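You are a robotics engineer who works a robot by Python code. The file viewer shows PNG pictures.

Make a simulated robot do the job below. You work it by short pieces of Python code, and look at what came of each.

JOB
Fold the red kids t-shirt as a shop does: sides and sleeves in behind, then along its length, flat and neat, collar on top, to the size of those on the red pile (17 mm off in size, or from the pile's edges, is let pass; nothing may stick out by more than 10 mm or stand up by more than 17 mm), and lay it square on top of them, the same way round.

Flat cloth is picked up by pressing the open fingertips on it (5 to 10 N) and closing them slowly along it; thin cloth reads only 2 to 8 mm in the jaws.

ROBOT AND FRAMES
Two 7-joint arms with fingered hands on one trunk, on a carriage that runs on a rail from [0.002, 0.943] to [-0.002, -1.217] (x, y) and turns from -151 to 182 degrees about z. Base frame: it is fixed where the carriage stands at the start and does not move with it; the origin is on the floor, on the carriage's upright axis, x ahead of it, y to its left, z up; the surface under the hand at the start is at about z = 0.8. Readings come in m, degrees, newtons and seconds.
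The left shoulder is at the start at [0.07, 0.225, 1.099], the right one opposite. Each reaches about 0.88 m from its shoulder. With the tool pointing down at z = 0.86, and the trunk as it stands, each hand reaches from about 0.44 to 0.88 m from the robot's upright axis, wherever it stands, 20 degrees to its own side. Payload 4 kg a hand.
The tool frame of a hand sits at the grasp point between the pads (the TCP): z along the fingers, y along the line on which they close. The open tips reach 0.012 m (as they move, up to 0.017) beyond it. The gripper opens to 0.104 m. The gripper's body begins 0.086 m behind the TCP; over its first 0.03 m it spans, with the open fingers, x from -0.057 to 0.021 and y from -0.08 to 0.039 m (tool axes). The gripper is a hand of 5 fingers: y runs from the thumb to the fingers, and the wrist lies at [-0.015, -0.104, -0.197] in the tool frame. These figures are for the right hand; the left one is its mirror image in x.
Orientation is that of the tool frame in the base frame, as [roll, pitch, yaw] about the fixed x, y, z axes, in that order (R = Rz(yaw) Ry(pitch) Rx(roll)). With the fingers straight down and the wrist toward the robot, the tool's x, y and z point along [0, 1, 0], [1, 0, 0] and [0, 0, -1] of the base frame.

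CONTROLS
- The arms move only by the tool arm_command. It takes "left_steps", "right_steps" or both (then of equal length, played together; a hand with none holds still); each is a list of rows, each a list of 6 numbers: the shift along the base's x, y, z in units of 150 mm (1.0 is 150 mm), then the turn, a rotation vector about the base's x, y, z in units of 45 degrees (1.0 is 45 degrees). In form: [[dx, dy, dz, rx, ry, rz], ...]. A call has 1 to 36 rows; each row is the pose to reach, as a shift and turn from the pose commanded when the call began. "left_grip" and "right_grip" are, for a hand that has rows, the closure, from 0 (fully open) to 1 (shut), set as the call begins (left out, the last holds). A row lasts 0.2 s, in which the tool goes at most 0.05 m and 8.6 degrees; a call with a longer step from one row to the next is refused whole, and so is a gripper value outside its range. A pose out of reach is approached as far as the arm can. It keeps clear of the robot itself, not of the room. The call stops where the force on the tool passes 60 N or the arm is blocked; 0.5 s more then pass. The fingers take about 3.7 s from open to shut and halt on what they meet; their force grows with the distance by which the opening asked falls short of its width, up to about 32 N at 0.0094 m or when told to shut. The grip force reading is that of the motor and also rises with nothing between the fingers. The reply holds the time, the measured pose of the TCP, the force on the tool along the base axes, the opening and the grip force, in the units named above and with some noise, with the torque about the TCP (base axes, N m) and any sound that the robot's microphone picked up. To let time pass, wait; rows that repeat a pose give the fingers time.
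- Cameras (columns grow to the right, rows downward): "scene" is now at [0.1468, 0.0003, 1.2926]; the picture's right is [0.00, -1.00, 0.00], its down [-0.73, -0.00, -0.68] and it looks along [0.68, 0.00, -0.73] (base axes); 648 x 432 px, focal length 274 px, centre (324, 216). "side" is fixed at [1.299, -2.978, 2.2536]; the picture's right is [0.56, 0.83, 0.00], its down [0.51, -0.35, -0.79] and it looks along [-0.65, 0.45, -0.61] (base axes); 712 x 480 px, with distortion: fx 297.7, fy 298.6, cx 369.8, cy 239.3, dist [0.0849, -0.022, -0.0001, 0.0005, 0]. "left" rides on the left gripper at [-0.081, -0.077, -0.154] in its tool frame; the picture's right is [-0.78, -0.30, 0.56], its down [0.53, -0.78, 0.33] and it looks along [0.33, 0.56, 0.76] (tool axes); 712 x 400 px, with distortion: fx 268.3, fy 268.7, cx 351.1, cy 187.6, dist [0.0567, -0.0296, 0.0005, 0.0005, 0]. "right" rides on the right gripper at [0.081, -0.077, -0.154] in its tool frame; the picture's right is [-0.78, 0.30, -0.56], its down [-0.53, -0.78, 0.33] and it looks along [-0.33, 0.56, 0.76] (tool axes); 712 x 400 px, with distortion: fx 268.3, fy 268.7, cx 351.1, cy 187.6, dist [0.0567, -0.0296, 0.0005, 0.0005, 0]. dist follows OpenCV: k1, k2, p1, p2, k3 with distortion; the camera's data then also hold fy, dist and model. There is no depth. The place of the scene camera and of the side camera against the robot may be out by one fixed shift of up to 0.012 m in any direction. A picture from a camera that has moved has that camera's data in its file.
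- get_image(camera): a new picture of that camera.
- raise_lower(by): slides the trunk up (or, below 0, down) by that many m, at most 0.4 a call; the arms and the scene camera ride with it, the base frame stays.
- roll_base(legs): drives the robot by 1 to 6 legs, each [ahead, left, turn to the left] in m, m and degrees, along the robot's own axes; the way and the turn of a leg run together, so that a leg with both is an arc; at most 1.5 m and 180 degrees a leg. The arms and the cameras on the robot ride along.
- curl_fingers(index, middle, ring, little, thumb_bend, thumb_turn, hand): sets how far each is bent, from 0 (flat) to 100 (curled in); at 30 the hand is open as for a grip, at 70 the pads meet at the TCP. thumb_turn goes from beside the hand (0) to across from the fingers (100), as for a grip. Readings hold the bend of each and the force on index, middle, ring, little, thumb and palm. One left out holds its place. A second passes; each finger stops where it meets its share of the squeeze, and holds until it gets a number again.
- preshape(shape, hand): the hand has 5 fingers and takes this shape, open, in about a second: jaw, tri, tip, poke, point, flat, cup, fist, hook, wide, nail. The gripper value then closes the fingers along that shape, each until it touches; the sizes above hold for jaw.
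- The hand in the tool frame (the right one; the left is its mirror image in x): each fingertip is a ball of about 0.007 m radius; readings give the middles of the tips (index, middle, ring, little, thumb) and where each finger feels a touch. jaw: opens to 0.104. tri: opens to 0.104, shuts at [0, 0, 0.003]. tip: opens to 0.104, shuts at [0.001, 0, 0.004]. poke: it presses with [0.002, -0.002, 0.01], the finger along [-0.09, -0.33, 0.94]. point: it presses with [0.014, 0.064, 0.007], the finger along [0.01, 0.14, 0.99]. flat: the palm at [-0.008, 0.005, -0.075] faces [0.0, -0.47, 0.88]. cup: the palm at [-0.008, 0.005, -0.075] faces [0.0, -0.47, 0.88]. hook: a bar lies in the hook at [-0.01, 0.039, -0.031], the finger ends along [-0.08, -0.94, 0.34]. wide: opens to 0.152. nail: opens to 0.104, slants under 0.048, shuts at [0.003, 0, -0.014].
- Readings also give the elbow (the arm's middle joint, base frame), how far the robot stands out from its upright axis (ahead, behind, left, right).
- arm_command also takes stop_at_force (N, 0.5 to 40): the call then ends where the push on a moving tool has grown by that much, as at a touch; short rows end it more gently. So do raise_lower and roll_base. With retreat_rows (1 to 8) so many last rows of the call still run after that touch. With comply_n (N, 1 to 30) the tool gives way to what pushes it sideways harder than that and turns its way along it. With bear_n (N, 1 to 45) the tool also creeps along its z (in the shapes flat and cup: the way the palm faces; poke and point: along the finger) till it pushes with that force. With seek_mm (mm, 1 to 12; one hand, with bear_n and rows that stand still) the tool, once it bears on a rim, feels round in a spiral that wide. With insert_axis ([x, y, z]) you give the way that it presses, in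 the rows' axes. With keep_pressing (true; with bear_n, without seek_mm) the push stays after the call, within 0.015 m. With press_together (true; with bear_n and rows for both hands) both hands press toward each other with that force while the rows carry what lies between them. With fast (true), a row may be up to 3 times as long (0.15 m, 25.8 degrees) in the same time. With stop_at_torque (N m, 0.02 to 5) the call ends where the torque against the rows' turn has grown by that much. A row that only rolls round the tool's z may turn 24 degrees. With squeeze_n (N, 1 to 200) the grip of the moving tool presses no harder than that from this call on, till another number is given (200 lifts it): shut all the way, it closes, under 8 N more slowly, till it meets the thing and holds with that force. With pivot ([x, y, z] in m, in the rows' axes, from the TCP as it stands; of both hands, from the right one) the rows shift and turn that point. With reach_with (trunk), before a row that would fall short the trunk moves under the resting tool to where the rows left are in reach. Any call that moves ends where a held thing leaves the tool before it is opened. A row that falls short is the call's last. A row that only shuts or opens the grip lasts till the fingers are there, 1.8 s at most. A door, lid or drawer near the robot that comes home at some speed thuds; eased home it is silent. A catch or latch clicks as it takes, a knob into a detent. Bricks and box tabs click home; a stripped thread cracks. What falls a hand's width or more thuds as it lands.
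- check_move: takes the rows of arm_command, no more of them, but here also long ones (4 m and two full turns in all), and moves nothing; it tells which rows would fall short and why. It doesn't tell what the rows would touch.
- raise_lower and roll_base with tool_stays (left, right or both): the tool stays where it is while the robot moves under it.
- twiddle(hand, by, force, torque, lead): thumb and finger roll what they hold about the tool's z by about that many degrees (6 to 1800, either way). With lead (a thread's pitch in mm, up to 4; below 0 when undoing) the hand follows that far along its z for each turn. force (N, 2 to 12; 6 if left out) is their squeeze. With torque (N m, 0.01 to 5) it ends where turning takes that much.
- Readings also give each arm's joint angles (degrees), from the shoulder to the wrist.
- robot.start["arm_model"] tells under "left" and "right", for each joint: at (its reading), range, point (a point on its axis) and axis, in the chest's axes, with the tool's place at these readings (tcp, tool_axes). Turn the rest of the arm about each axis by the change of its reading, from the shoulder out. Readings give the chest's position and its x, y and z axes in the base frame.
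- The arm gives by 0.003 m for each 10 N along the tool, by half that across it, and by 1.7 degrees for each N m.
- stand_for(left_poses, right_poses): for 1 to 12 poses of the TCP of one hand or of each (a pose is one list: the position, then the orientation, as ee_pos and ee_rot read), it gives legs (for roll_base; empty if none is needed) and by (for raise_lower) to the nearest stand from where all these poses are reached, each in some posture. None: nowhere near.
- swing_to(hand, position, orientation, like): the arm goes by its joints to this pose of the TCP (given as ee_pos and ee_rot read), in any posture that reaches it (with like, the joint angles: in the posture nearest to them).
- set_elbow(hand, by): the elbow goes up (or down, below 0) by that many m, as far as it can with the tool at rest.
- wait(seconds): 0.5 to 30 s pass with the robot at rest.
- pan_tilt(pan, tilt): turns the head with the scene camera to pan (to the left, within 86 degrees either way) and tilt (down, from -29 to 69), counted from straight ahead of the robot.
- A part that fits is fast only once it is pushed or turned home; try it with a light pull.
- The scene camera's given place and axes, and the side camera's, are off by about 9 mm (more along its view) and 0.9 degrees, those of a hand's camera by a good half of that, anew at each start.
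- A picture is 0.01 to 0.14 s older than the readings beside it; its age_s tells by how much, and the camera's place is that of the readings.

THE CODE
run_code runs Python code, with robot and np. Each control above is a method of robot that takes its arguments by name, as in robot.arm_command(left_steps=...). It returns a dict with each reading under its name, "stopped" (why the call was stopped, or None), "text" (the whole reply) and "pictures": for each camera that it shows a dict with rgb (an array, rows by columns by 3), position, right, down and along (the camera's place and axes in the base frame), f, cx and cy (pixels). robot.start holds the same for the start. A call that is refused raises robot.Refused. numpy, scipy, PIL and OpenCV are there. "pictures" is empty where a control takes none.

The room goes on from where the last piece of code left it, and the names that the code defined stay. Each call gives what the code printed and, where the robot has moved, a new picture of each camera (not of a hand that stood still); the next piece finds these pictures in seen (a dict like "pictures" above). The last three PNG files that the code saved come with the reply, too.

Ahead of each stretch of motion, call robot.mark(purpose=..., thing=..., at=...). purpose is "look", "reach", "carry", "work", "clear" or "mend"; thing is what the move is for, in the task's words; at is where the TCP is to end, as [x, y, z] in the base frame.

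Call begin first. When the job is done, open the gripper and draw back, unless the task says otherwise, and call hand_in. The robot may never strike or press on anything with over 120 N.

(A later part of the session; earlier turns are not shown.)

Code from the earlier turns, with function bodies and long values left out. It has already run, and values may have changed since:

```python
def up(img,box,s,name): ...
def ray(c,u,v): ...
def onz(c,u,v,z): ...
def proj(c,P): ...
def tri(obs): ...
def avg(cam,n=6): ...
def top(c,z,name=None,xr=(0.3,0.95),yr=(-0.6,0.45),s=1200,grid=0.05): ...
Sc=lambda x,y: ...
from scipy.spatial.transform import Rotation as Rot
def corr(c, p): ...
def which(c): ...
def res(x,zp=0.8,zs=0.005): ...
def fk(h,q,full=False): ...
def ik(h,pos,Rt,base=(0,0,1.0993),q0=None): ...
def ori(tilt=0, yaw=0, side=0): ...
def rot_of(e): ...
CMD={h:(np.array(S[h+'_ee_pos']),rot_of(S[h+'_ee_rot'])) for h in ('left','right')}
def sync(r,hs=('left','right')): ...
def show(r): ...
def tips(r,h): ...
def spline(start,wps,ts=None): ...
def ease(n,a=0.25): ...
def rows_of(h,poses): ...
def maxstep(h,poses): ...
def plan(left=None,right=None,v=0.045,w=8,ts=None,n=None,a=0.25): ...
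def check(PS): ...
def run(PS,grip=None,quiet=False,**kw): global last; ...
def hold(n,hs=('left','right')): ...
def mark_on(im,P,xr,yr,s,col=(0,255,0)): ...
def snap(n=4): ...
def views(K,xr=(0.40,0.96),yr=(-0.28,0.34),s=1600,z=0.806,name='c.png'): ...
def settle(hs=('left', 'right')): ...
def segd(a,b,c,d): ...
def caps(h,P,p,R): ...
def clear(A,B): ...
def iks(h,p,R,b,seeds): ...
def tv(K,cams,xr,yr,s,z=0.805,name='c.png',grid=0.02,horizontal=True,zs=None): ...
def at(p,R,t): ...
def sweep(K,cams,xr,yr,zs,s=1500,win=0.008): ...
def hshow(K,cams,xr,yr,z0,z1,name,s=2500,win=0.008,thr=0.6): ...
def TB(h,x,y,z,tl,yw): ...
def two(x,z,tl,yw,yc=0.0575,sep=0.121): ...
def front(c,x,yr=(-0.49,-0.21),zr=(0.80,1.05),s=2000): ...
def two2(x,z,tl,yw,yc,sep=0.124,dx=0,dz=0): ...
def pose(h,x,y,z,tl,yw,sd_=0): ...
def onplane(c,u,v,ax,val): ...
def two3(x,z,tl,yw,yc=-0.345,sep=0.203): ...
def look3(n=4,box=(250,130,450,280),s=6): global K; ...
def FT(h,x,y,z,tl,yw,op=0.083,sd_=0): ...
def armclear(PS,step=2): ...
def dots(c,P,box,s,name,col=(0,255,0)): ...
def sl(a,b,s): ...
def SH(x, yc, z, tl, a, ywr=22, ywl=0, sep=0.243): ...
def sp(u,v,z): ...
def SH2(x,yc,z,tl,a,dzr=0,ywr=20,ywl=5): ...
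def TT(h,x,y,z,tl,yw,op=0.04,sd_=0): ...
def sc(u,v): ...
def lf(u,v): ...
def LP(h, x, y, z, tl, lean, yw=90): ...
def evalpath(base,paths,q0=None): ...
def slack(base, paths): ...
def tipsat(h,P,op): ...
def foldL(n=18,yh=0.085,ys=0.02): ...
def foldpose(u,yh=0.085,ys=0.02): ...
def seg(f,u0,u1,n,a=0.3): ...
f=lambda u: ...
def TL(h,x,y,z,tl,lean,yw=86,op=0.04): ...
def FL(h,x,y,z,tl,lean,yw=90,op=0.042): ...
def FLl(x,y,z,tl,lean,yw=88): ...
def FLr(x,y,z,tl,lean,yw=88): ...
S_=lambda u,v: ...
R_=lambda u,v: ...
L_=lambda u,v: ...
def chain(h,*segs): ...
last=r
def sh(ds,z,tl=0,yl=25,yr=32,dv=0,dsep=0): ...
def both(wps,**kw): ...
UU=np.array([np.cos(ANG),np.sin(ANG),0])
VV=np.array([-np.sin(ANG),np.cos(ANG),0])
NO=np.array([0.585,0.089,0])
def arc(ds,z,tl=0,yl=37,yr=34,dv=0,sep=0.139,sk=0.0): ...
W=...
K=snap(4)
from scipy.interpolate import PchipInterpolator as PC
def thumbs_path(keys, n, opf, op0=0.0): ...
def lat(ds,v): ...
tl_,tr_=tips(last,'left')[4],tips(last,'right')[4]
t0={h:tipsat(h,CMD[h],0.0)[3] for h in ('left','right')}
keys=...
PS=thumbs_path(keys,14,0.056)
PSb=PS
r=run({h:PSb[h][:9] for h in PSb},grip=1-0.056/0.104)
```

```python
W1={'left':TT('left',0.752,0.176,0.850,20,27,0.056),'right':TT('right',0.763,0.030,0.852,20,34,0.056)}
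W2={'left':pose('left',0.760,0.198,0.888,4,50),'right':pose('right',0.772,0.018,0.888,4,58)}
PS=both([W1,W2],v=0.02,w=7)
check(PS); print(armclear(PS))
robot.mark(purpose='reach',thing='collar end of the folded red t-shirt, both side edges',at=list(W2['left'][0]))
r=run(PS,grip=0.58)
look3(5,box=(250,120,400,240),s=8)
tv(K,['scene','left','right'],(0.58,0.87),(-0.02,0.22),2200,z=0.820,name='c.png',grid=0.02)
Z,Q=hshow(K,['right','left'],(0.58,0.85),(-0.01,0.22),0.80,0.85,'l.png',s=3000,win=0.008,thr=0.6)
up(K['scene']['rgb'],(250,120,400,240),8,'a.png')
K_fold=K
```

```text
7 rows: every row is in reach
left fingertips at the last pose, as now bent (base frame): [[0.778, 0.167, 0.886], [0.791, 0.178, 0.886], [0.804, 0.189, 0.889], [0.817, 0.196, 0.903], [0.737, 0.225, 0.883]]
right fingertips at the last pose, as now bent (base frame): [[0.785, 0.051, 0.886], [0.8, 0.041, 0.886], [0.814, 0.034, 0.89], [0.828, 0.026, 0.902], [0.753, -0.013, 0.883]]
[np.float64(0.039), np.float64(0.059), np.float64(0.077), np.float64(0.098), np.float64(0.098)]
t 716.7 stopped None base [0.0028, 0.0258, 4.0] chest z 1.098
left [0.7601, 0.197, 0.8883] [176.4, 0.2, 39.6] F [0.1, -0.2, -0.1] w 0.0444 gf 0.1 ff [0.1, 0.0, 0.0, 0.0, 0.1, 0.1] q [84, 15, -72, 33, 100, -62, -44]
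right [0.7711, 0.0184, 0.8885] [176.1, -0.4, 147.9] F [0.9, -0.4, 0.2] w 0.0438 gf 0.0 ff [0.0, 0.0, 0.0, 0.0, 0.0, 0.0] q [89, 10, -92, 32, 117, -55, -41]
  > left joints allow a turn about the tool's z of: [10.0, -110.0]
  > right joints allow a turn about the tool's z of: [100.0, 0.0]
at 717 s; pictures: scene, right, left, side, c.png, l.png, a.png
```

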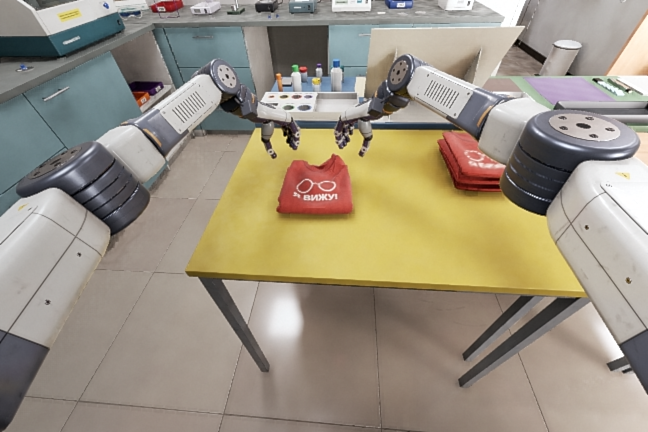

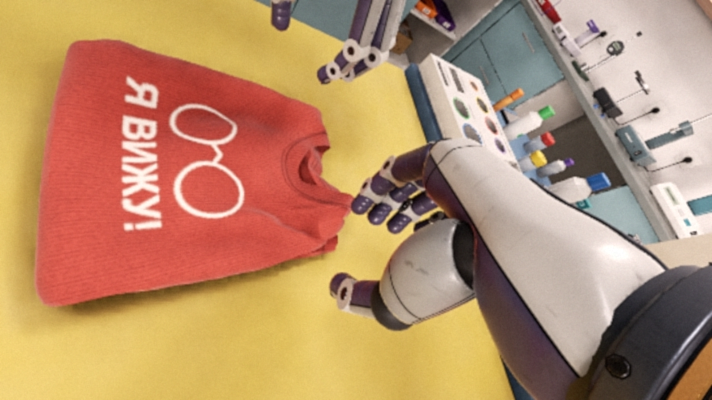

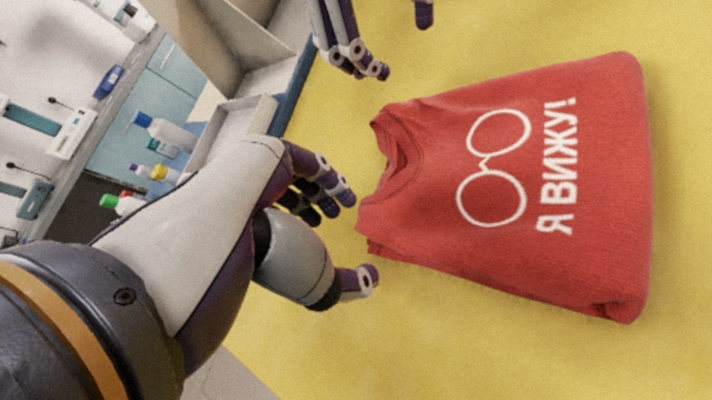

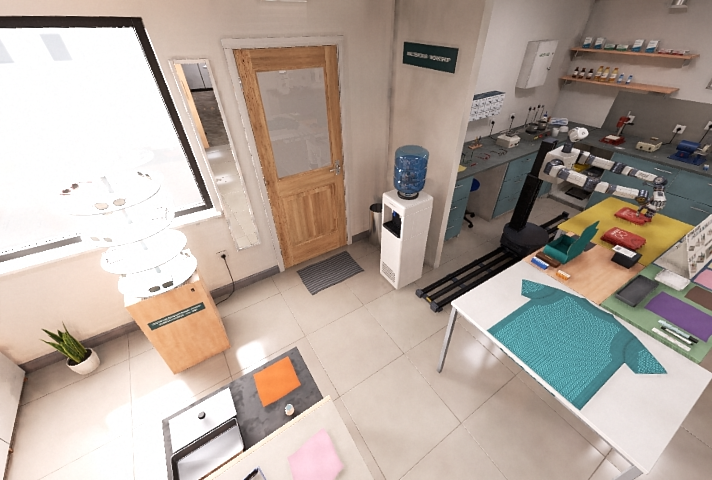

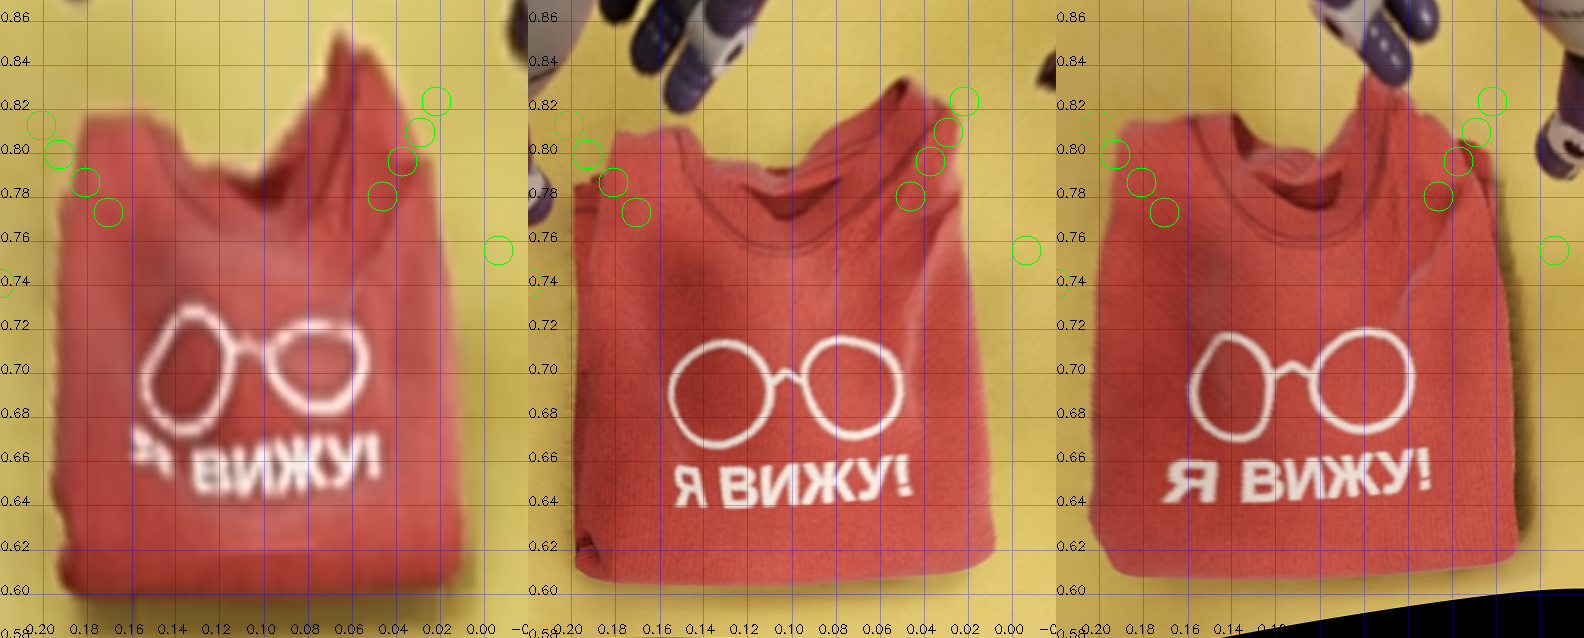

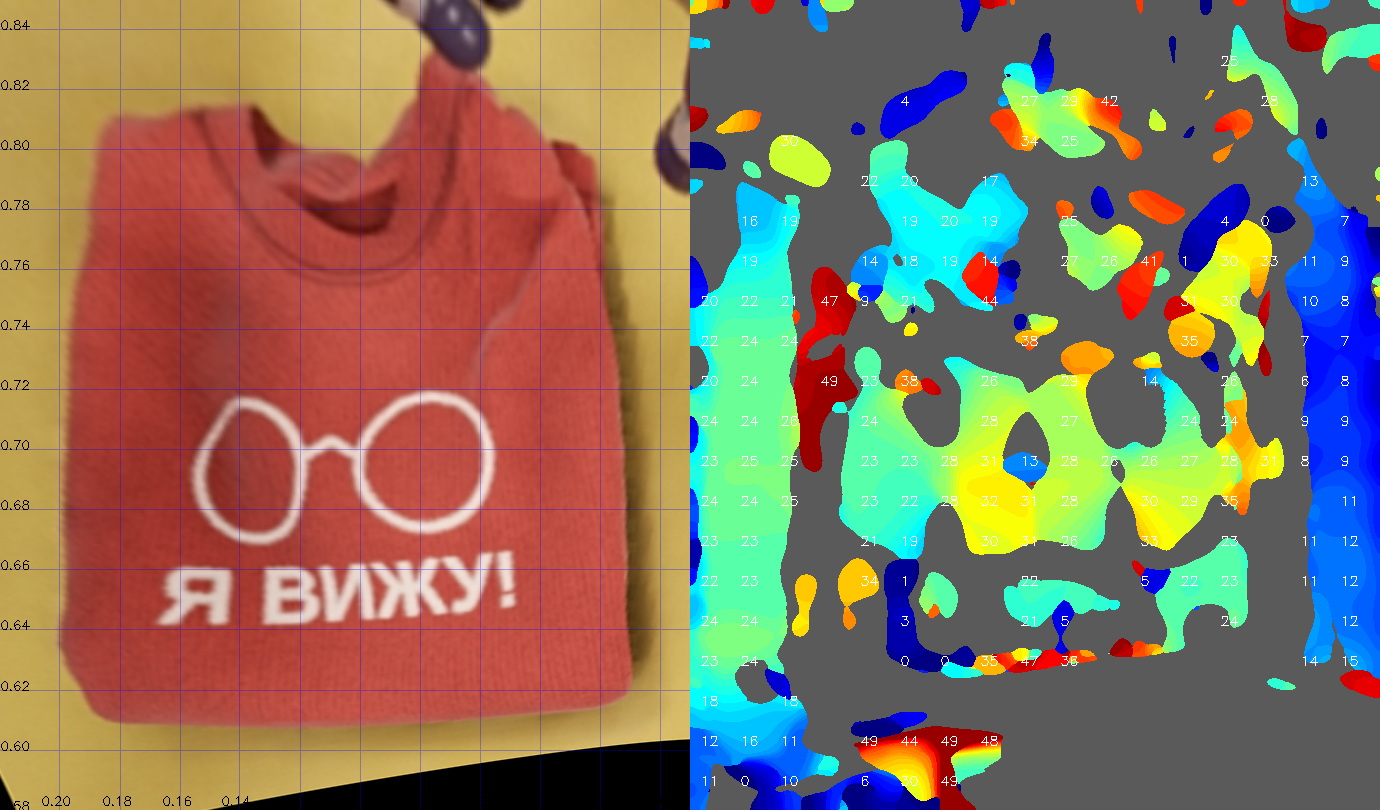

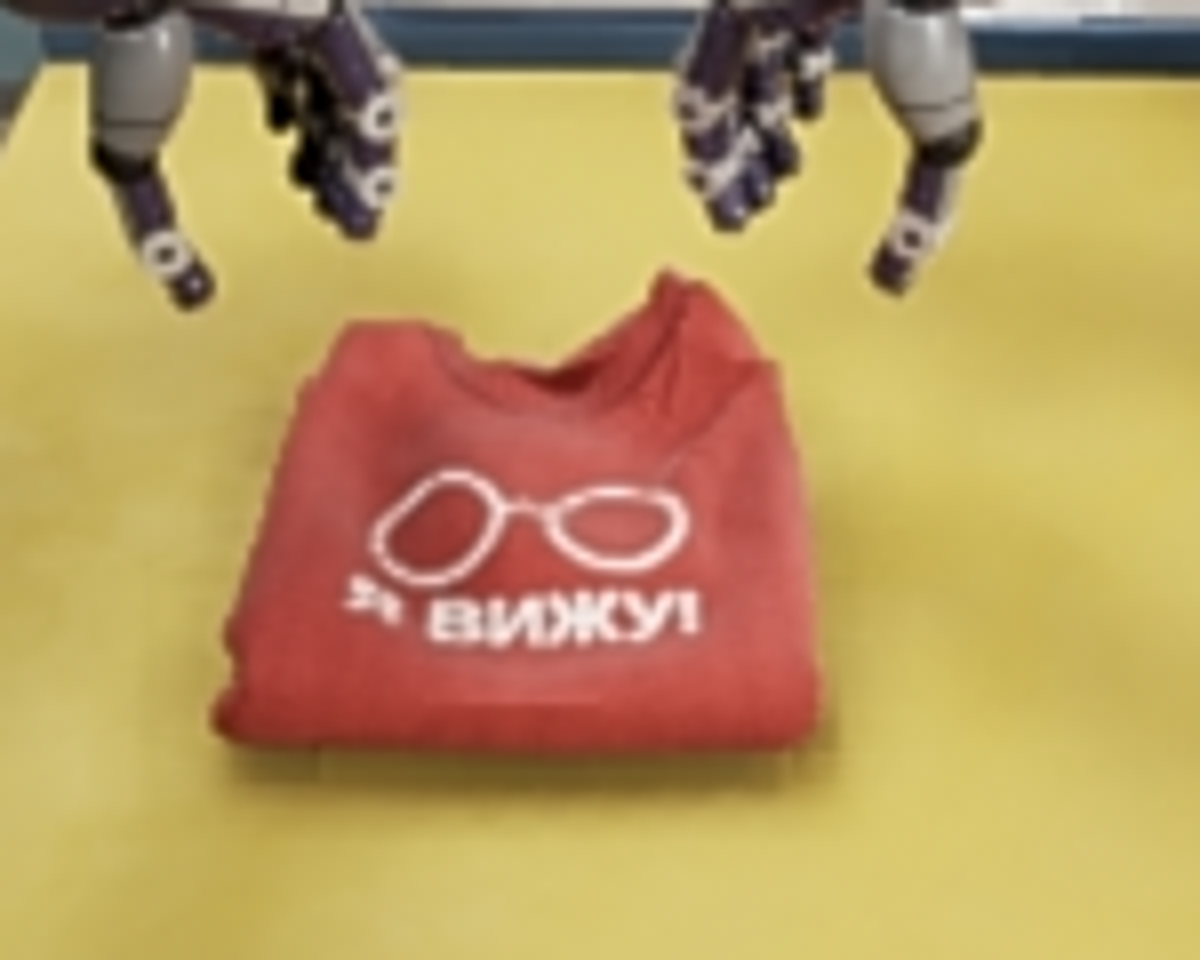

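```python
up(K['left']['rgb'],(340,70,500,290),6,'l.png')
up(K['right']['rgb'],(210,80,380,290),6,'r.png')
cL,cR,cS=K['left'],K['right'],K['scene']
print(np.round(cL['position'],3),np.round(cR['position'],3))
s=robot.get_image(camera='side')['pictures']['side']; up(s['rgb'],(595,185,665,255),14,'a.png')
```

```text
[0.64  0.213 1.042] [ 0.656 -0.013  1.037]
at 717 s; pictures: l.png, r.png, a.png
```

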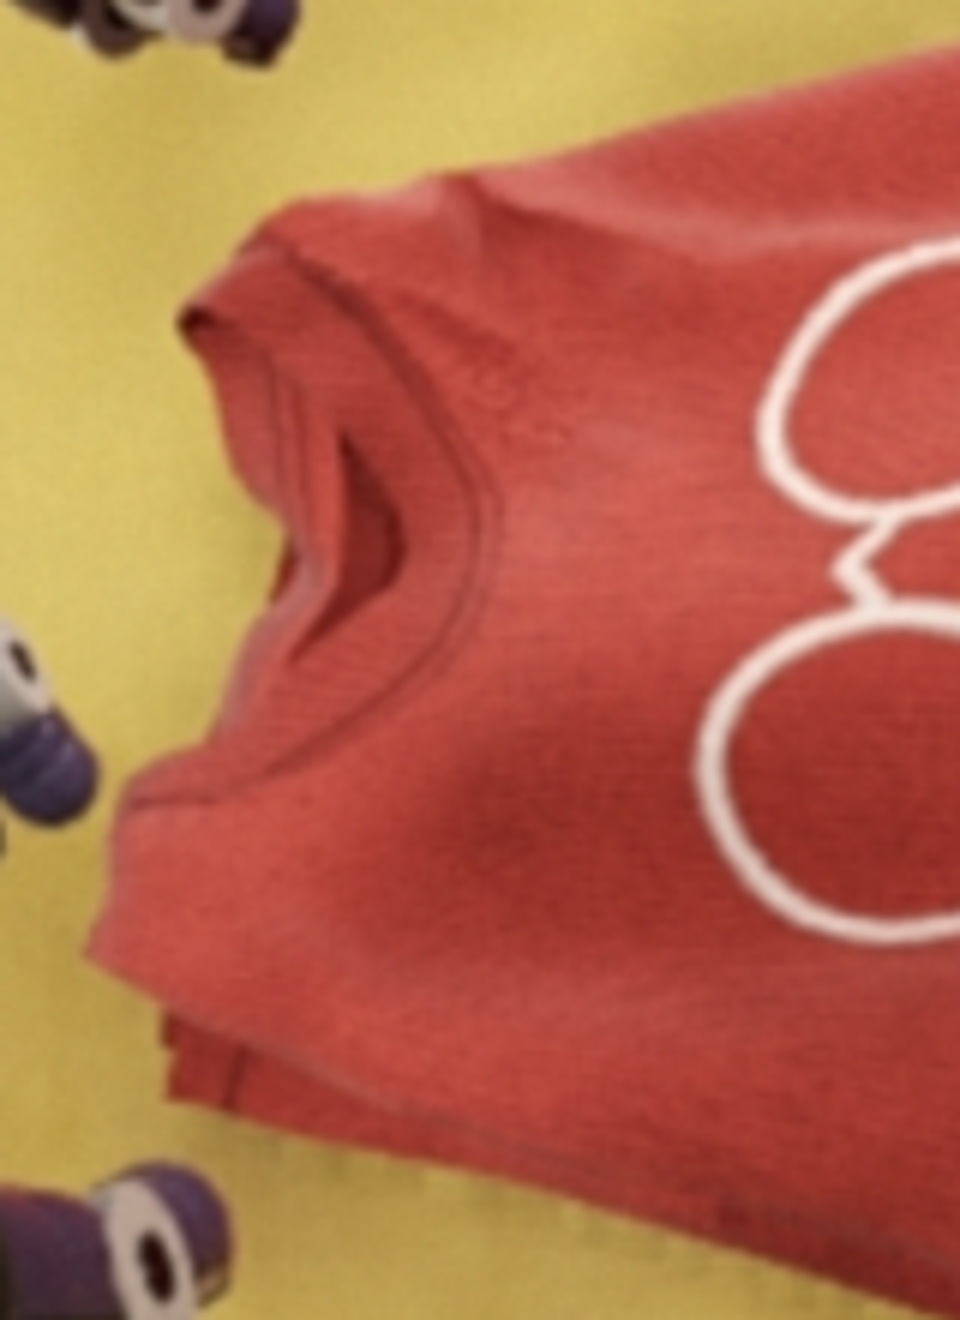

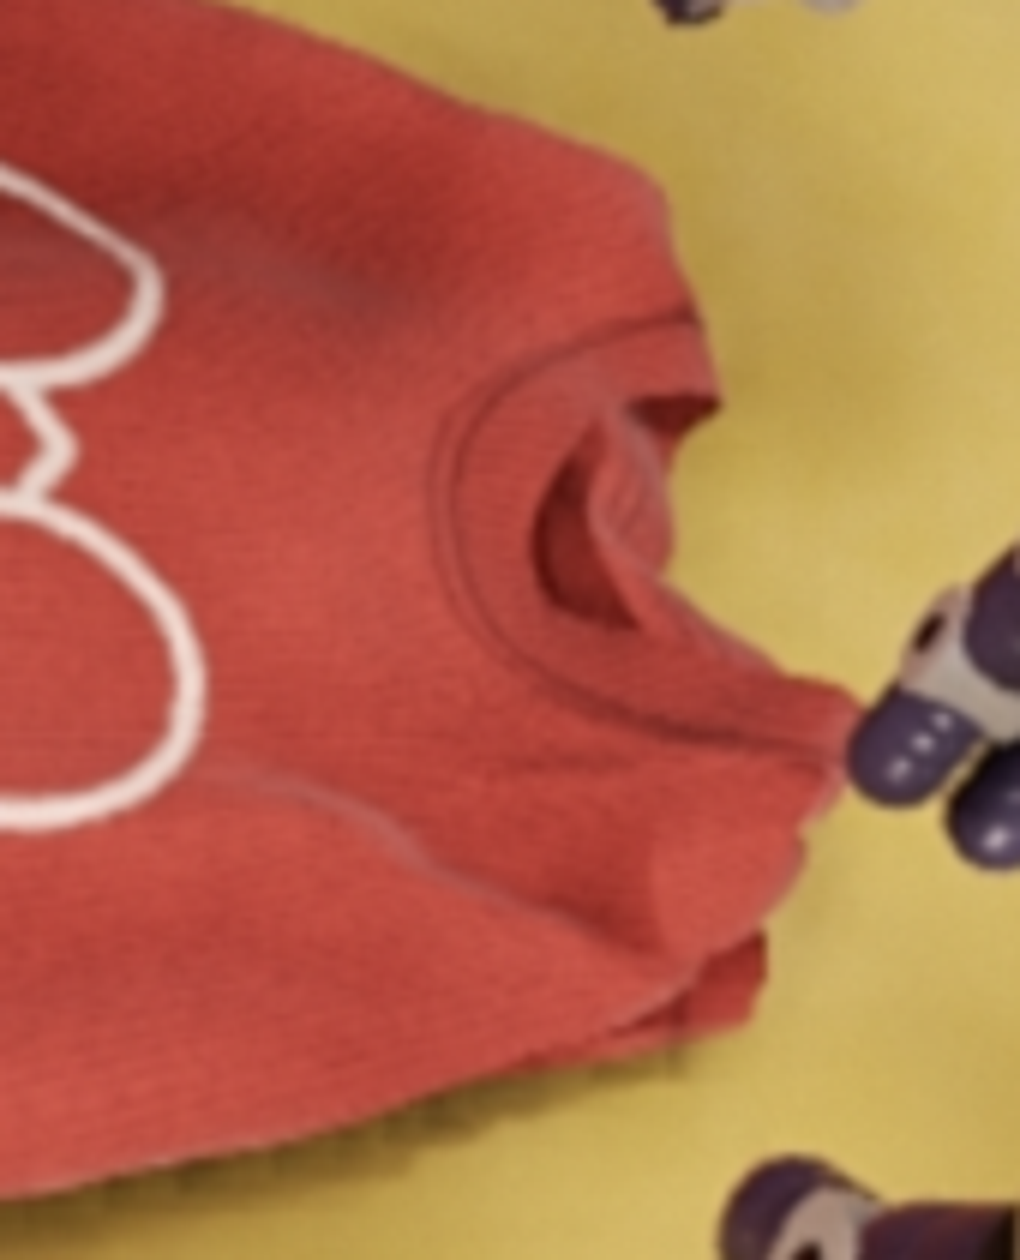

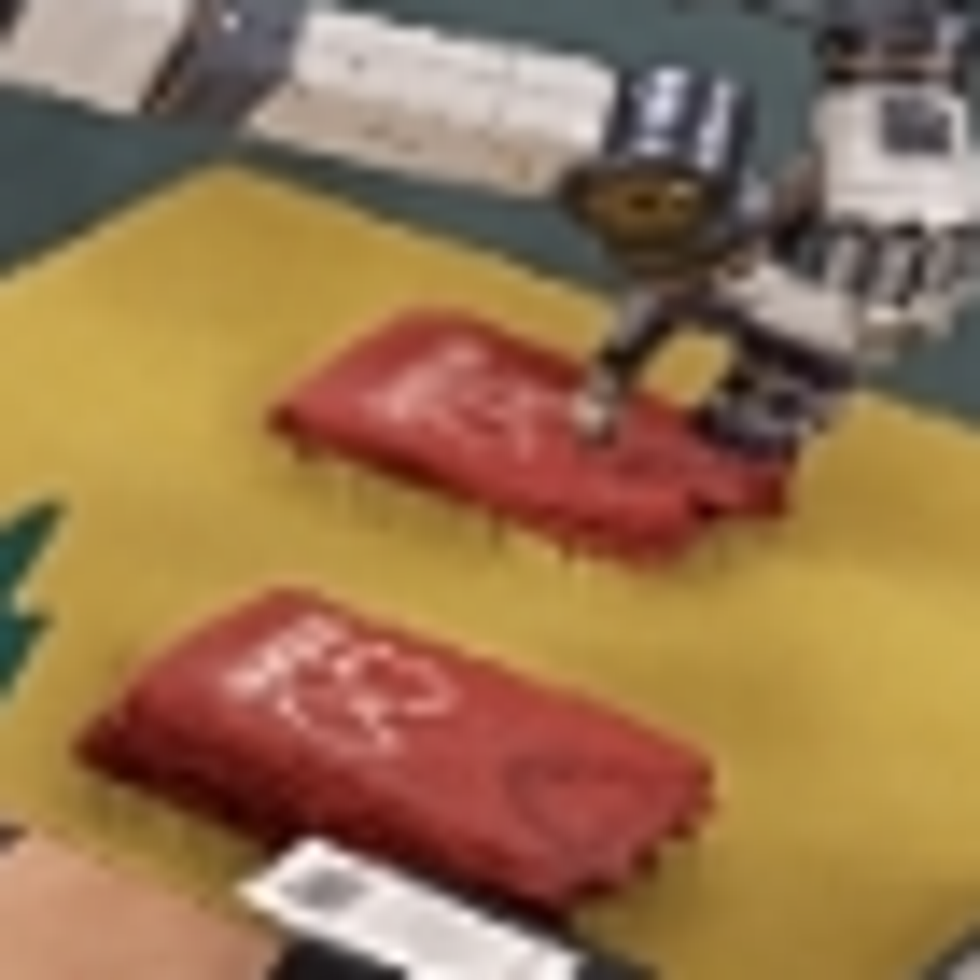

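```python
def Lp(u,v): return (cL,340+u/6,70+v/6)
def Rp_(u,v): return (cR,210+u/6,80+v/6)
def Sp(u,v): return (cS,250+u/8,120+v/8)
pts={'R neck tip':[Lp(182,320),Sp(667,268)],
 'R neck base':[Lp(272,238),Rp_(845,765),Sp(700,283)],
 'L neck tip':[Lp(135,772),Rp_(720,403),Sp(462,330)],
 'L neck base':[Lp(125,805),Rp_(695,312),Sp(425,322)],
 'L shoulder corner':[Lp(85,955),Rp_(655,185),Sp(350,325)],
 'R crest':[Lp(455,175),Rp_(680,965),Sp(770,362)],
 'front neck low':[Lp(490,530),Rp_(445,510)],
 'bridge':[Lp(842,570),Rp_(68,450),Sp(525,503)],
 'hem L corner':[Lp(168,1100),Sp(305,380)],
 'hem R corner':[Rp_(750,1020)]}
for k,o in pts.items():
    if len(o)>1:
        P,e=tri(o); print(k,np.round(P,3),[x.tolist() for x in e])
    else: print(k,[np.round(onz(*o[0],z),3).tolist() for z in (0.806,0.812,0.82)])
print('hem L',[np.round(onz(*Lp(168,1100),z),3).tolist() for z in (0.806,0.812)])
```

```text
R neck tip [0.817 0.064 0.841] [[-1.5, -1.7], [-0.4, 0.8]]
R neck base [0.801 0.053 0.848] [[-4.7, -2.3], [-5.4, 2.9], [-0.8, -0.0]]
L neck tip [0.821 0.142 0.812] [[-2.8, -2.4], [-2.4, 1.4], [-0.9, 0.2]]
L neck base [0.811 0.152 0.824] [[-2.2, -1.5], [-2.5, 1.5], [-0.6, -0.2]]
L shoulder corner [0.807 0.18  0.825] [[-1.2, -1.3], [-1.8, 1.5], [-0.7, -0.3]]
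R crest [0.78  0.028 0.829] [[-4.1, -2.4], [-3.8, 3.0], [-1.1, 0.4]]
front neck low [0.753 0.102 0.83 ] [[-2.8, -0.5], [-2.9, 0.4]]
bridge [0.702 0.106 0.828] [[-3.2, -2.1], [-2.5, 0.8], [-0.7, 0.3]]
hem L corner [0.796 0.197 0.805] [[-0.8, -2.4], [-0.7, 0.4]]
hem R corner [[0.811, 0.025, 0.806], [0.807, 0.024, 0.812], [0.801, 0.023, 0.82]]
hem L [[0.794, 0.199, 0.806], [0.79, 0.199, 0.812]]
at 717 s; pictures: none, as the robot has not moved
```

```python
def RO(h,tl,yw,pitch,rz=0):
    m=1 if h=='right' else -1
    return Rot.from_euler('z',rz,degrees=True)*Rot.from_euler('y',-pitch,degrees=True)*ori(tl,m*yw)
def FP(h,x,y,z,tl,yw,pitch,op,rz=0):
    m=1 if h=='right' else -1
    return at((x,y,z),RO(h,tl,yw,pitch,rz),(-0.0025*m,op/2+0.0075,0.004))
def TP(h,x,y,z,tl,yw,pitch,op,rz=0):
    return at((x,y,z),RO(h,tl,yw,pitch,rz),(0,-(op/2+0.008),0.003))
def campos(h,P):
    m=1 if h=='right' else -1
    return P[1].apply([0.081*m,-0.077,-0.154])+np.array(P[0])
yc=-0.343
for cz in (1.098,1.03):
  for yw in (40,50,60):
    for tl in (0,10):
      for pit in (25,32,40):
        Ps={h:((0.884,yc+s*0.062,0.885),RO(h,tl,yw,pit)) for h,s in (('left',1),('right',-1))}
        q0={'left':np.array([75,20,-80,50,70,-30,0.]),'right':np.array([88,15,-105,50,70,-25,20.])}
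        e,cl,Q=evalpath((yc,0,cz),{h:[Ps[h]] for h in Ps},q0)
        if e<3: print(cz,yw,tl,pit,'err',round(e,1),'cl',round(cl,3),Q[0][0].tolist(),Q[0][1].tolist(),'cam',np.round(campos('left',Ps['left'])-[0,yc,0],3))
```

```text
1.098 40 0 32 err 0.0 cl 0.049 [80.0, -2.0, -62.0, 13.0, 88.0, -25.0, -53.0] [81.0, -2.0, -73.0, 12.0, 99.0, -23.0, -54.0] cam [0.708 0.049 0.957]
1.098 40 0 40 err 0.0 cl 0.049 [77.0, 7.0, -76.0, 30.0, 79.0, -13.0, -32.0] [80.0, 7.0, -88.0, 30.0, 89.0, -10.0, -31.0] cam [0.7   0.049 0.932]
1.098 40 10 25 err 1.6 cl 0.056 [80.0, -3.0, -50.0, 7.0, 99.0, -27.0, -73.0] [80.0, -2.0, -64.0, 7.0, 113.0, -26.0, -73.0] cam [0.707 0.066 0.955]
1.098 40 10 32 err 0.0 cl 0.056 [73.0, 4.0, -54.0, 25.0, 93.0, -19.0, -65.0] [89.0, 3.0, -138.0, 25.0, 55.0, 14.0, 55.0] cam [0.7   0.066 0.933]
1.098 40 10 40 err 0.0 cl 0.056 [82.0, 9.0, -106.0, 32.0, 58.0, 9.0, 17.0] [82.0, 9.0, -109.0, 31.0, 61.0, 10.0, 15.0] cam [0.695 0.066 0.907]
1.098 50 0 40 err 0.0 cl 0.043 [76.0, 2.0, -58.0, 21.0, 91.0, -23.0, -69.0] [77.0, 3.0, -67.0, 21.0, 100.0, -22.0, -70.0] cam [0.7   0.069 0.931]
1.098 50 10 40 err 0.0 cl 0.049 [71.0, 2.0, -38.0, 21.0, 102.0, -26.0, -99.0] [85.0, 3.0, -132.0, 21.0, 49.0, 22.0, 43.0] cam [0.697 0.089 0.909]
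1.03 40 0 32 err 0.0 cl 0.049 [85.0, 3.0, -69.0, 22.0, 83.0, -29.0, -37.0] [87.0, 3.0, -80.0, 22.0, 94.0, -27.0, -37.0] cam [0.708 0.049 0.957]
1.03 40 0 40 err 0.0 cl 0.049 [83.0, 10.0, -79.0, 36.0, 73.0, -19.0, -20.0] [88.0, 10.0, -94.0, 36.0, 84.0, -14.0, -17.0] cam [0.7   0.049 0.932]
1.03 40 10 25 err 0.0 cl 0.056 [83.0, 3.0, -60.0, 21.0, 90.0, -30.0, -50.0] [84.0, 4.0, -70.0, 20.0, 101.0, -28.0, -51.0] cam [0.707 0.066 0.955]
1.03 40 10 32 err 0.0 cl 0.056 [79.0, 9.0, -64.0, 33.0, 87.0, -21.0, -45.0] [81.0, 10.0, -73.0, 33.0, 96.0, -19.0, -45.0] cam [0.7   0.066 0.933]
1.03 40 10 40 err 0.0 cl 0.056 [76.0, 12.0, -67.0, 39.0, 86.0, -12.0, -45.0] [90.0, 12.0, -110.0, 39.0, 63.0, 4.0, 18.0] cam [0.695 0.066 0.907]
1.03 50 0 40 err 0.0 cl 0.043 [82.0, 6.0, -66.0, 29.0, 86.0, -27.0, -54.0] [84.0, 7.0, -75.0, 29.0, 96.0, -24.0, -54.0] cam [0.7   0.069 0.931]
1.03 50 10 32 err 0.0 cl 0.049 [81.0, 2.0, -50.0, 18.0, 97.0, -33.0, -77.0] [83.0, 3.0, -59.0, 17.0, 107.0, -32.0, -78.0] cam [0.702 0.089 0.934]
1.03 50 10 40 err 0.0 cl 0.049 [75.0, 7.0, -50.0, 31.0, 95.0, -26.0, -77.0] [95.0, 6.0, -135.0, 31.0, 51.0, 19.0, 46.0] cam [0.697 0.089 0.909]
1.03 60 0 40 err 0.0 cl 0.035 [85.0, -1.0, -55.0, 12.0, 94.0, -36.0, -83.0] [86.0, -1.0, -65.0, 11.0, 105.0, -35.0, -84.0] cam [0.702 0.088 0.933]
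1.03 60 10 40 err 0.0 cl 0.042 [82.0, 1.0, -43.0, 11.0, 104.0, -38.0, -102.0] [90.0, -0.0, -144.0, 10.0, 36.0, 35.0, 64.0] cam [0.702 0.11  0.913]
at 717 s; pictures: none, as the robot has not moved
```

```python
op=0.044
YL,YR=44,52
A={'left':FP('left',0.776,0.146,0.850,-2,YL,2,op),'right':FP('right',0.787,0.068,0.862,-2,YR,2,op)}
S0={'left':FP('left',0.777,0.144,0.823,-4,YL,2,op),'right':FP('right',0.788,0.069,0.825,-4,YR,2,op)}
S1={'left':FP('left',0.781,0.164,0.8225,-2,YL,2,op),'right':FP('right',0.795,0.051,0.8235,-2,YR,2,op)}
for S in (S0,S1):
    for h in S: print(h,np.round(S[h][0],3),np.round(tipsat(h,S[h],op),3).tolist())
for cz in (1.098,1.035):
    e,cl,Q=evalpath((0.0258,4.0,cz),{h:[A[h],S0[h],S1[h]] for h in A})
    print(cz,round(e,2),round(cl,3),[ (a.tolist(),b.tolist()) for a,b in Q[1:]])
```

```text
left [0.754 0.162 0.828] [[0.771, 0.138, 0.823], [0.783, 0.15, 0.823], [0.795, 0.162, 0.828], [0.732, 0.183, 0.827]]
right [0.768 0.048 0.83 ] [[0.782, 0.075, 0.825], [0.795, 0.064, 0.825], [0.808, 0.054, 0.83], [0.749, 0.024, 0.829]]
left [0.758 0.183 0.827] [[0.775, 0.158, 0.822], [0.787, 0.17, 0.823], [0.799, 0.182, 0.827], [0.736, 0.203, 0.824]]
right [0.775 0.029 0.828] [[0.789, 0.057, 0.823], [0.802, 0.046, 0.824], [0.815, 0.036, 0.828], [0.756, 0.006, 0.825]]
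1.098 0.0 0.034 [([81.0, 11.0, -79.0, 35.0, 93.0, -56.0, -30.0], [86.0, 1.0, -98.0, 23.0, 112.0, -52.0, -33.0]), ([80.0, 13.0, -78.0, 35.0, 94.0, -55.0, -33.0], [85.0, 4.0, -97.0, 25.0, 113.0, -50.0, -35.0])]
1.035 0.0 0.034 [([86.0, 12.0, -79.0, 37.0, 93.0, -61.0, -27.0], [92.0, 2.0, -98.0, 26.0, 112.0, -57.0, -29.0]), ([85.0, 14.0, -77.0, 38.0, 94.0, -60.0, -30.0], [91.0, 6.0, -97.0, 29.0, 113.0, -55.0, -31.0])]
at 717 s; pictures: none, as the robot has not moved
```

```python
YL,YR=50,55
A={'left':FP('left',0.777,0.147,0.850,-1,YL,4,op),'right':FP('right',0.787,0.067,0.860,-1,YR,4,op)}
S0={'left':FP('left',0.777,0.144,0.8235,-4,YL,4,op),'right':FP('right',0.788,0.069,0.8255,-4,YR,4,op)}
S1={'left':FP('left',0.781,0.164,0.8225,-3,YL,4,op),'right':FP('right',0.795,0.050,0.8235,-3,YR,4,op)}
P1=both([A,S0],v=0.016)
c=dict(CMD); CMD.update(S0); P2=both([S1],v=0.005); CMD.update(c)
PS={h:P1[h]+P2[h] for h in P1}
check(PS); print(armclear(PS))
robot.mark(purpose='work',thing='shoulders of the folded red t-shirt: smooth them apart',at=list(S1['left'][0]))
r=run(PS)
print(np.round(tips(r,'left'),4).tolist(),np.round(tips(r,'right'),4).tolist())
look3(4,box=(250,120,400,240),s=8)
tv(K,['scene','left','right'],(0.58,0.87),(-0.02,0.22),2200,z=0.820,name='a.png',grid=0.02)
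```

```text
12 rows: every row is in reach
left fingertips at the last pose, as now bent (base frame): [[0.774, 0.158, 0.822], [0.787, 0.169, 0.823], [0.8, 0.18, 0.827], [0.813, 0.188, 0.841], [0.741, 0.207, 0.824]]
right fingertips at the last pose, as now bent (base frame): [[0.787, 0.053, 0.823], [0.801, 0.044, 0.824], [0.814, 0.035, 0.829], [0.828, 0.028, 0.841], [0.758, 0.002, 0.825]]
[np.float64(0.085), np.float64(0.045), np.float64(0.034), np.float64(0.037), np.float64(0.054), np.float64(0.07), np.float64(0.073)]
t 719.5 stopped None base [0.0028, 0.0258, 4.0] chest z 1.098
left [0.7596, 0.1847, 0.8271] [-179.1, -2.8, 40.0] F [0.2, -0.5, 0.1] w 0.0444 gf 0.1 ff [0.0, 0.0, 0.0, 0.0, 0.1, 0.0] q [80, 11, -74, 30, 95, -58, -44]
right [0.7755, 0.0275, 0.8281] [-178.8, 2.9, 144.7] F [0.8, -0.3, 0.3] w 0.0438 gf 0.1 ff [0.0, 0.0, 0.0, 0.0, 0.0, 0.0] q [84, 3, -94, 24, 111, -52, -39]
  > left joints allow a turn about the tool's z of: [0.0, -110.0]
  > right joints allow a turn about the tool's z of: [90.0, 0.0]
[[0.7733, 0.1587, 0.8221], [0.7868, 0.1695, 0.8237], [0.7994, 0.1809, 0.827], [0.8124, 0.188, 0.8406], [0.7404, 0.2084, 0.8244]] [[0.7868, 0.0543, 0.8232], [0.802, 0.0445, 0.8239], [0.8147, 0.0358, 0.8299], [0.8283, 0.0289, 0.8421], [0.7589, 0.0031, 0.8264]]
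at 719 s; pictures: scene, right, left, side, l.png, r.png, a.png
```

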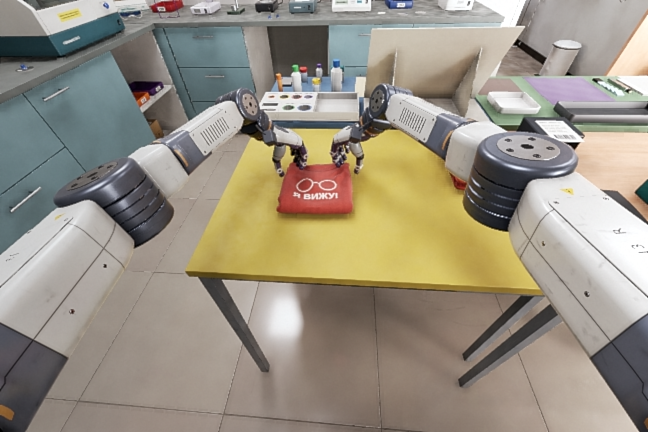

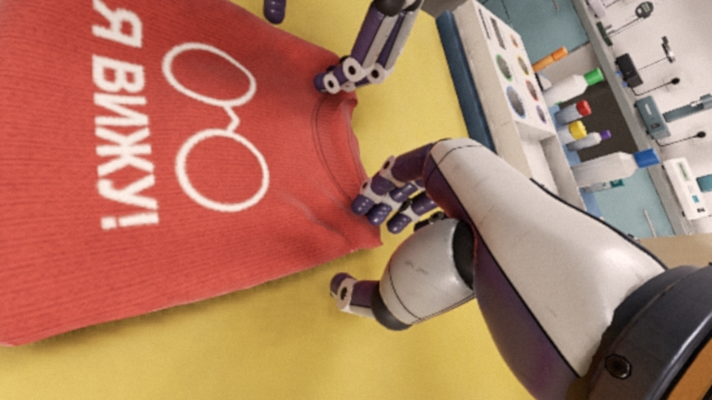

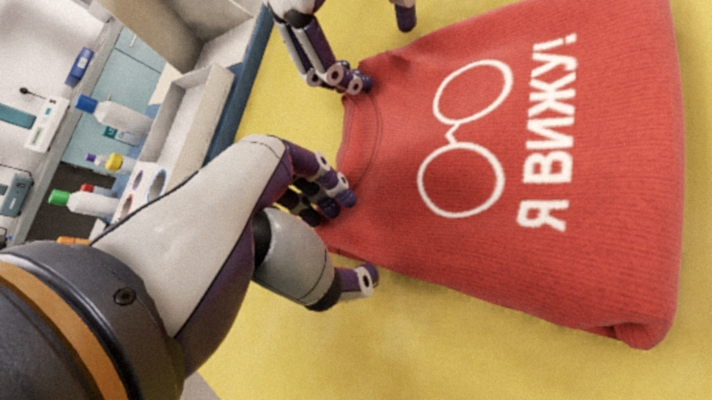

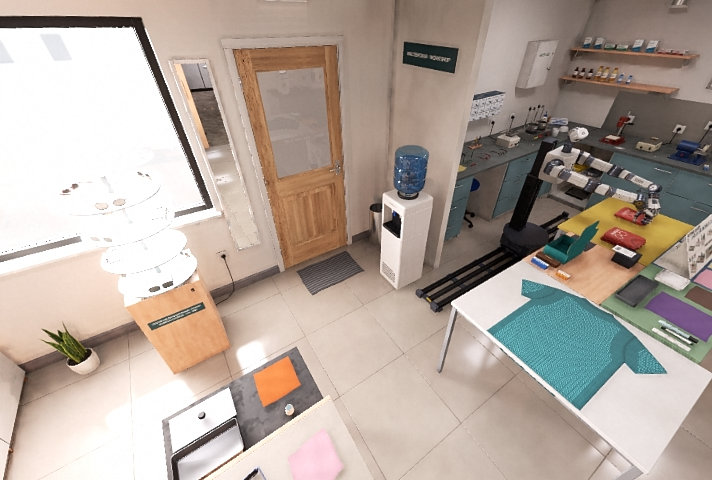

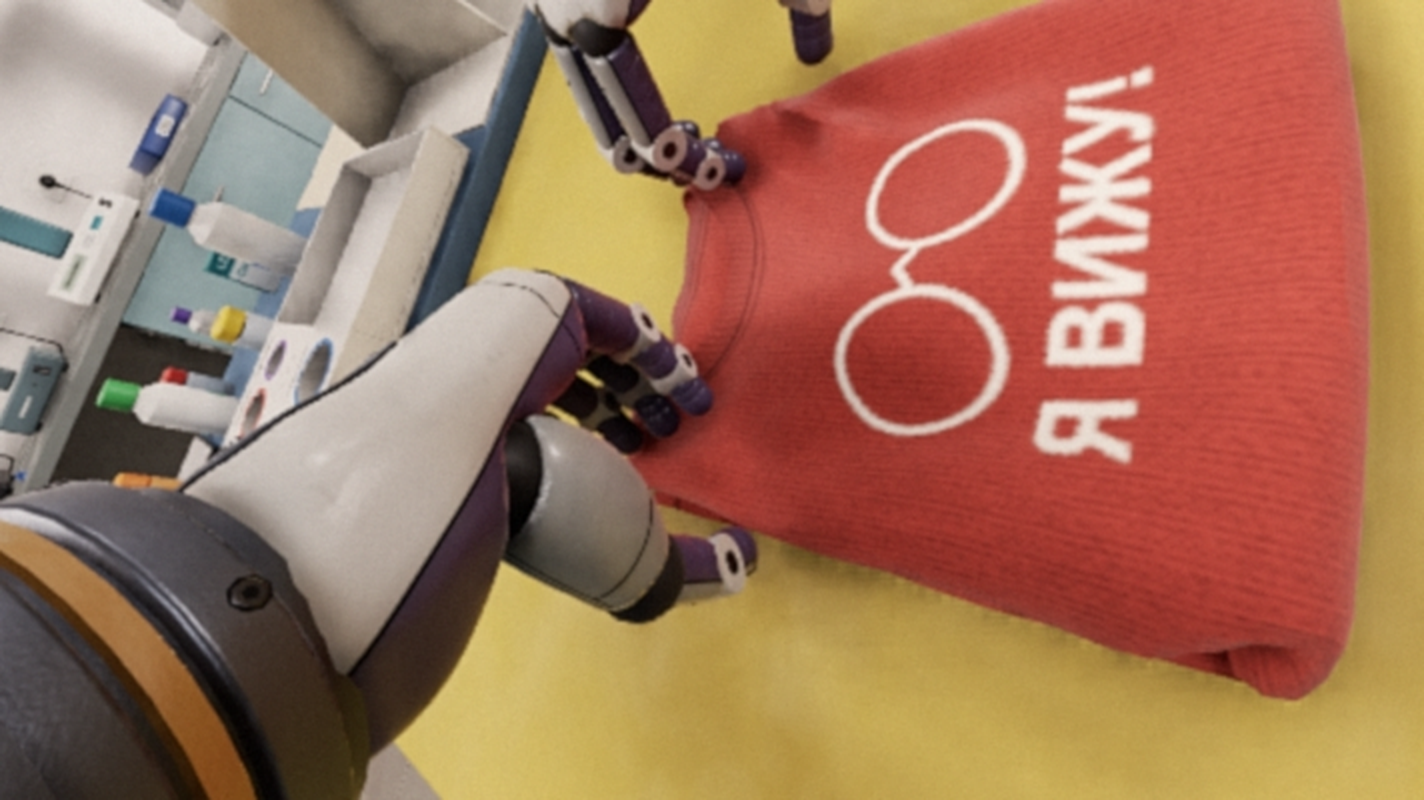

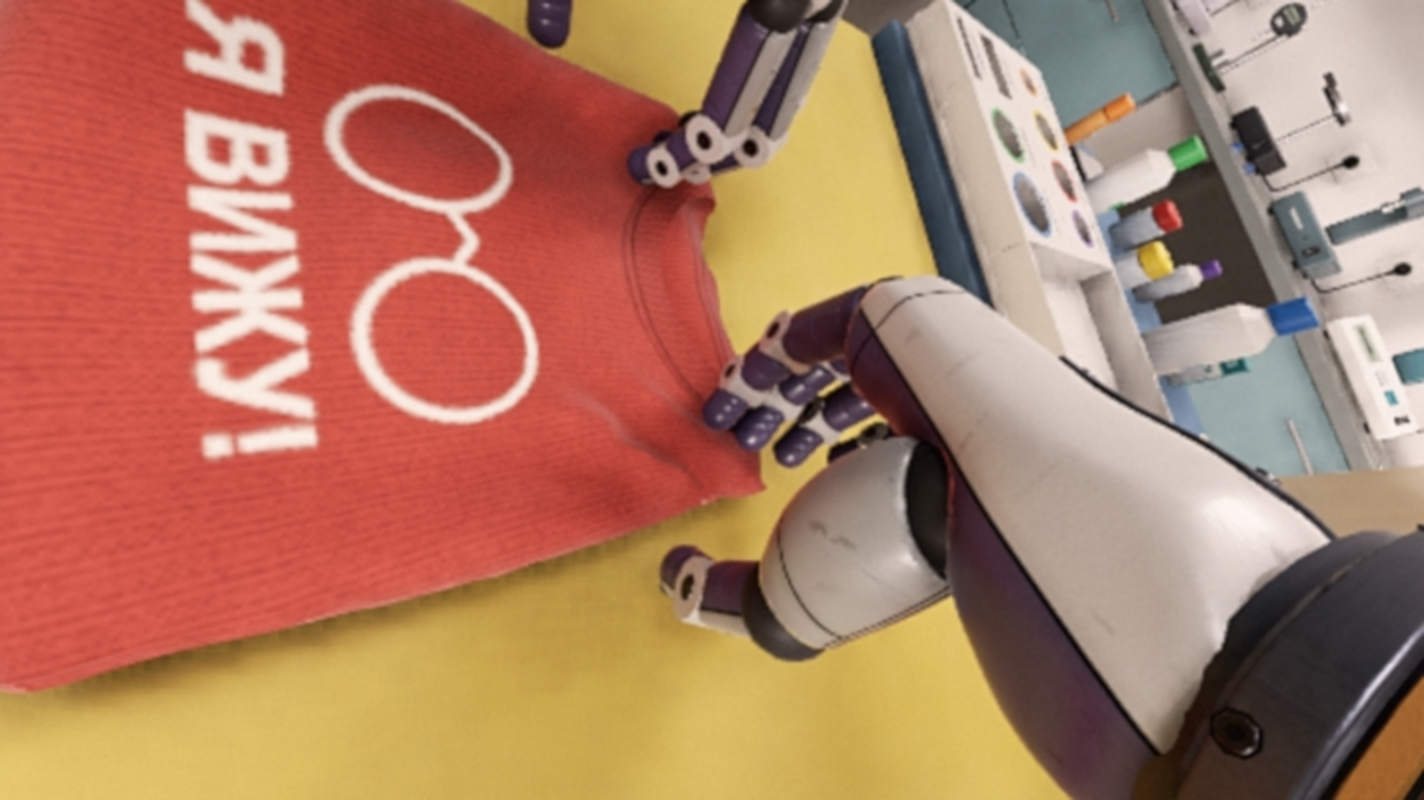

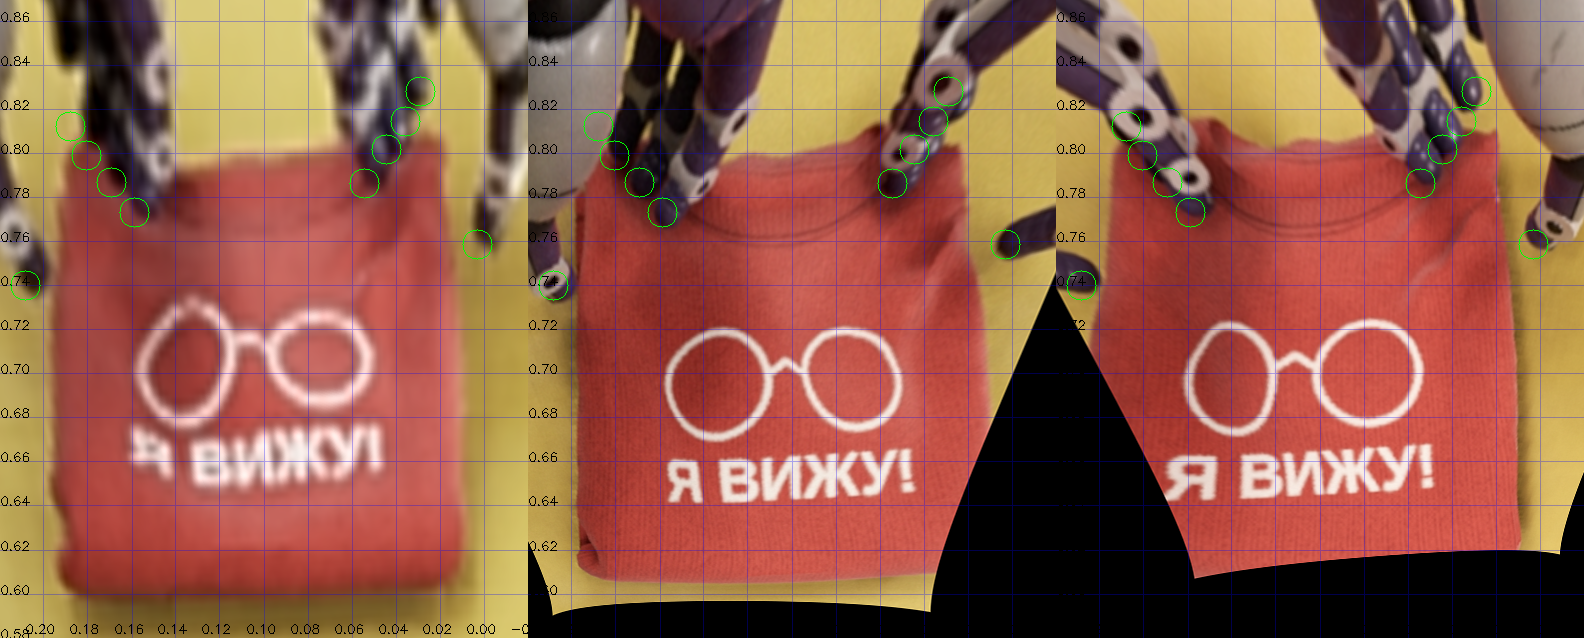

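```python
G={'left':FP('left',0.780,0.164,0.8195,6,YL+1,4,op),'right':FP('right',0.794,0.050,0.8200,7,YR,4,op)}
for h in G: print(h,np.round(G[h][0],3),np.round(tipsat(h,G[h],op),4).tolist())
PS=both([G],v=0.004,w=3.5)
robot.mark(purpose='reach',thing='side edges of the folded red t-shirt at the collar end: pinch all layers',at=list(G['left'][0]))
r=run(PS,quiet=True)
r=run(hold(5),bear_n=6.5)
print(np.round(tips(r,'left'),4).tolist(),np.round(tips(r,'right'),4).tolist())
K=snap(3)
up(K['left']['rgb'],(290,130,460,330),6,'l.png')
up(K['right']['rgb'],(260,130,430,330),6,'r.png')
tv(K,['scene','left','right'],(0.68,0.85),(-0.02,0.24),2100,z=0.814,name='a.png',grid=0.02)
```

```text
left [0.759 0.186 0.819] [[0.7737, 0.1583, 0.8191], [0.7869, 0.169, 0.82], [0.7995, 0.18, 0.8249], [0.7412, 0.2085, 0.8115]]
right [0.775 0.027 0.819] [[0.7873, 0.0553, 0.8196], [0.8012, 0.0455, 0.8206], [0.8146, 0.0354, 0.8255], [0.7585, 0.003, 0.8112]]
t 722.3 stopped None base [0.0028, 0.0258, 4.0] chest z 1.0982
left [0.7592, 0.185, 0.8169] [172.0, -3.1, 38.8] F [-1.1, 0.2, 6.2] w 0.0444 gf 0.1 ff [0.0, 0.1, 0.0, 0.0, 5.1, 0.0] q [75, 17, -72, 38, 100, -51, -48]
right [0.7745, 0.0272, 0.8175] [171.1, 3.0, 144.5] F [0.6, -1.9, 7.4] w 0.042 gf 0.1 ff [0.0, 0.0, 0.0, 0.1, 6.4, 0.0] q [82, 13, -94, 39, 114, -39, -39]
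  > left joints allow a turn about the tool's z of: [10.0, -120.0]
  > right joints allow a turn about the tool's z of: [10.0, -10.0]
[[0.7724, 0.1583, 0.8164], [0.7866, 0.1691, 0.8189], [0.7986, 0.1803, 0.8214], [0.8105, 0.1887, 0.8353], [0.7412, 0.2087, 0.8095]] [[0.7871, 0.0543, 0.8183], [0.8011, 0.0446, 0.8185], [0.8132, 0.0351, 0.8245], [0.8255, 0.0265, 0.8369], [0.7585, 0.0033, 0.8107]]
at 722 s; pictures: scene, right, left, side, l.png, r.png, a.png
```

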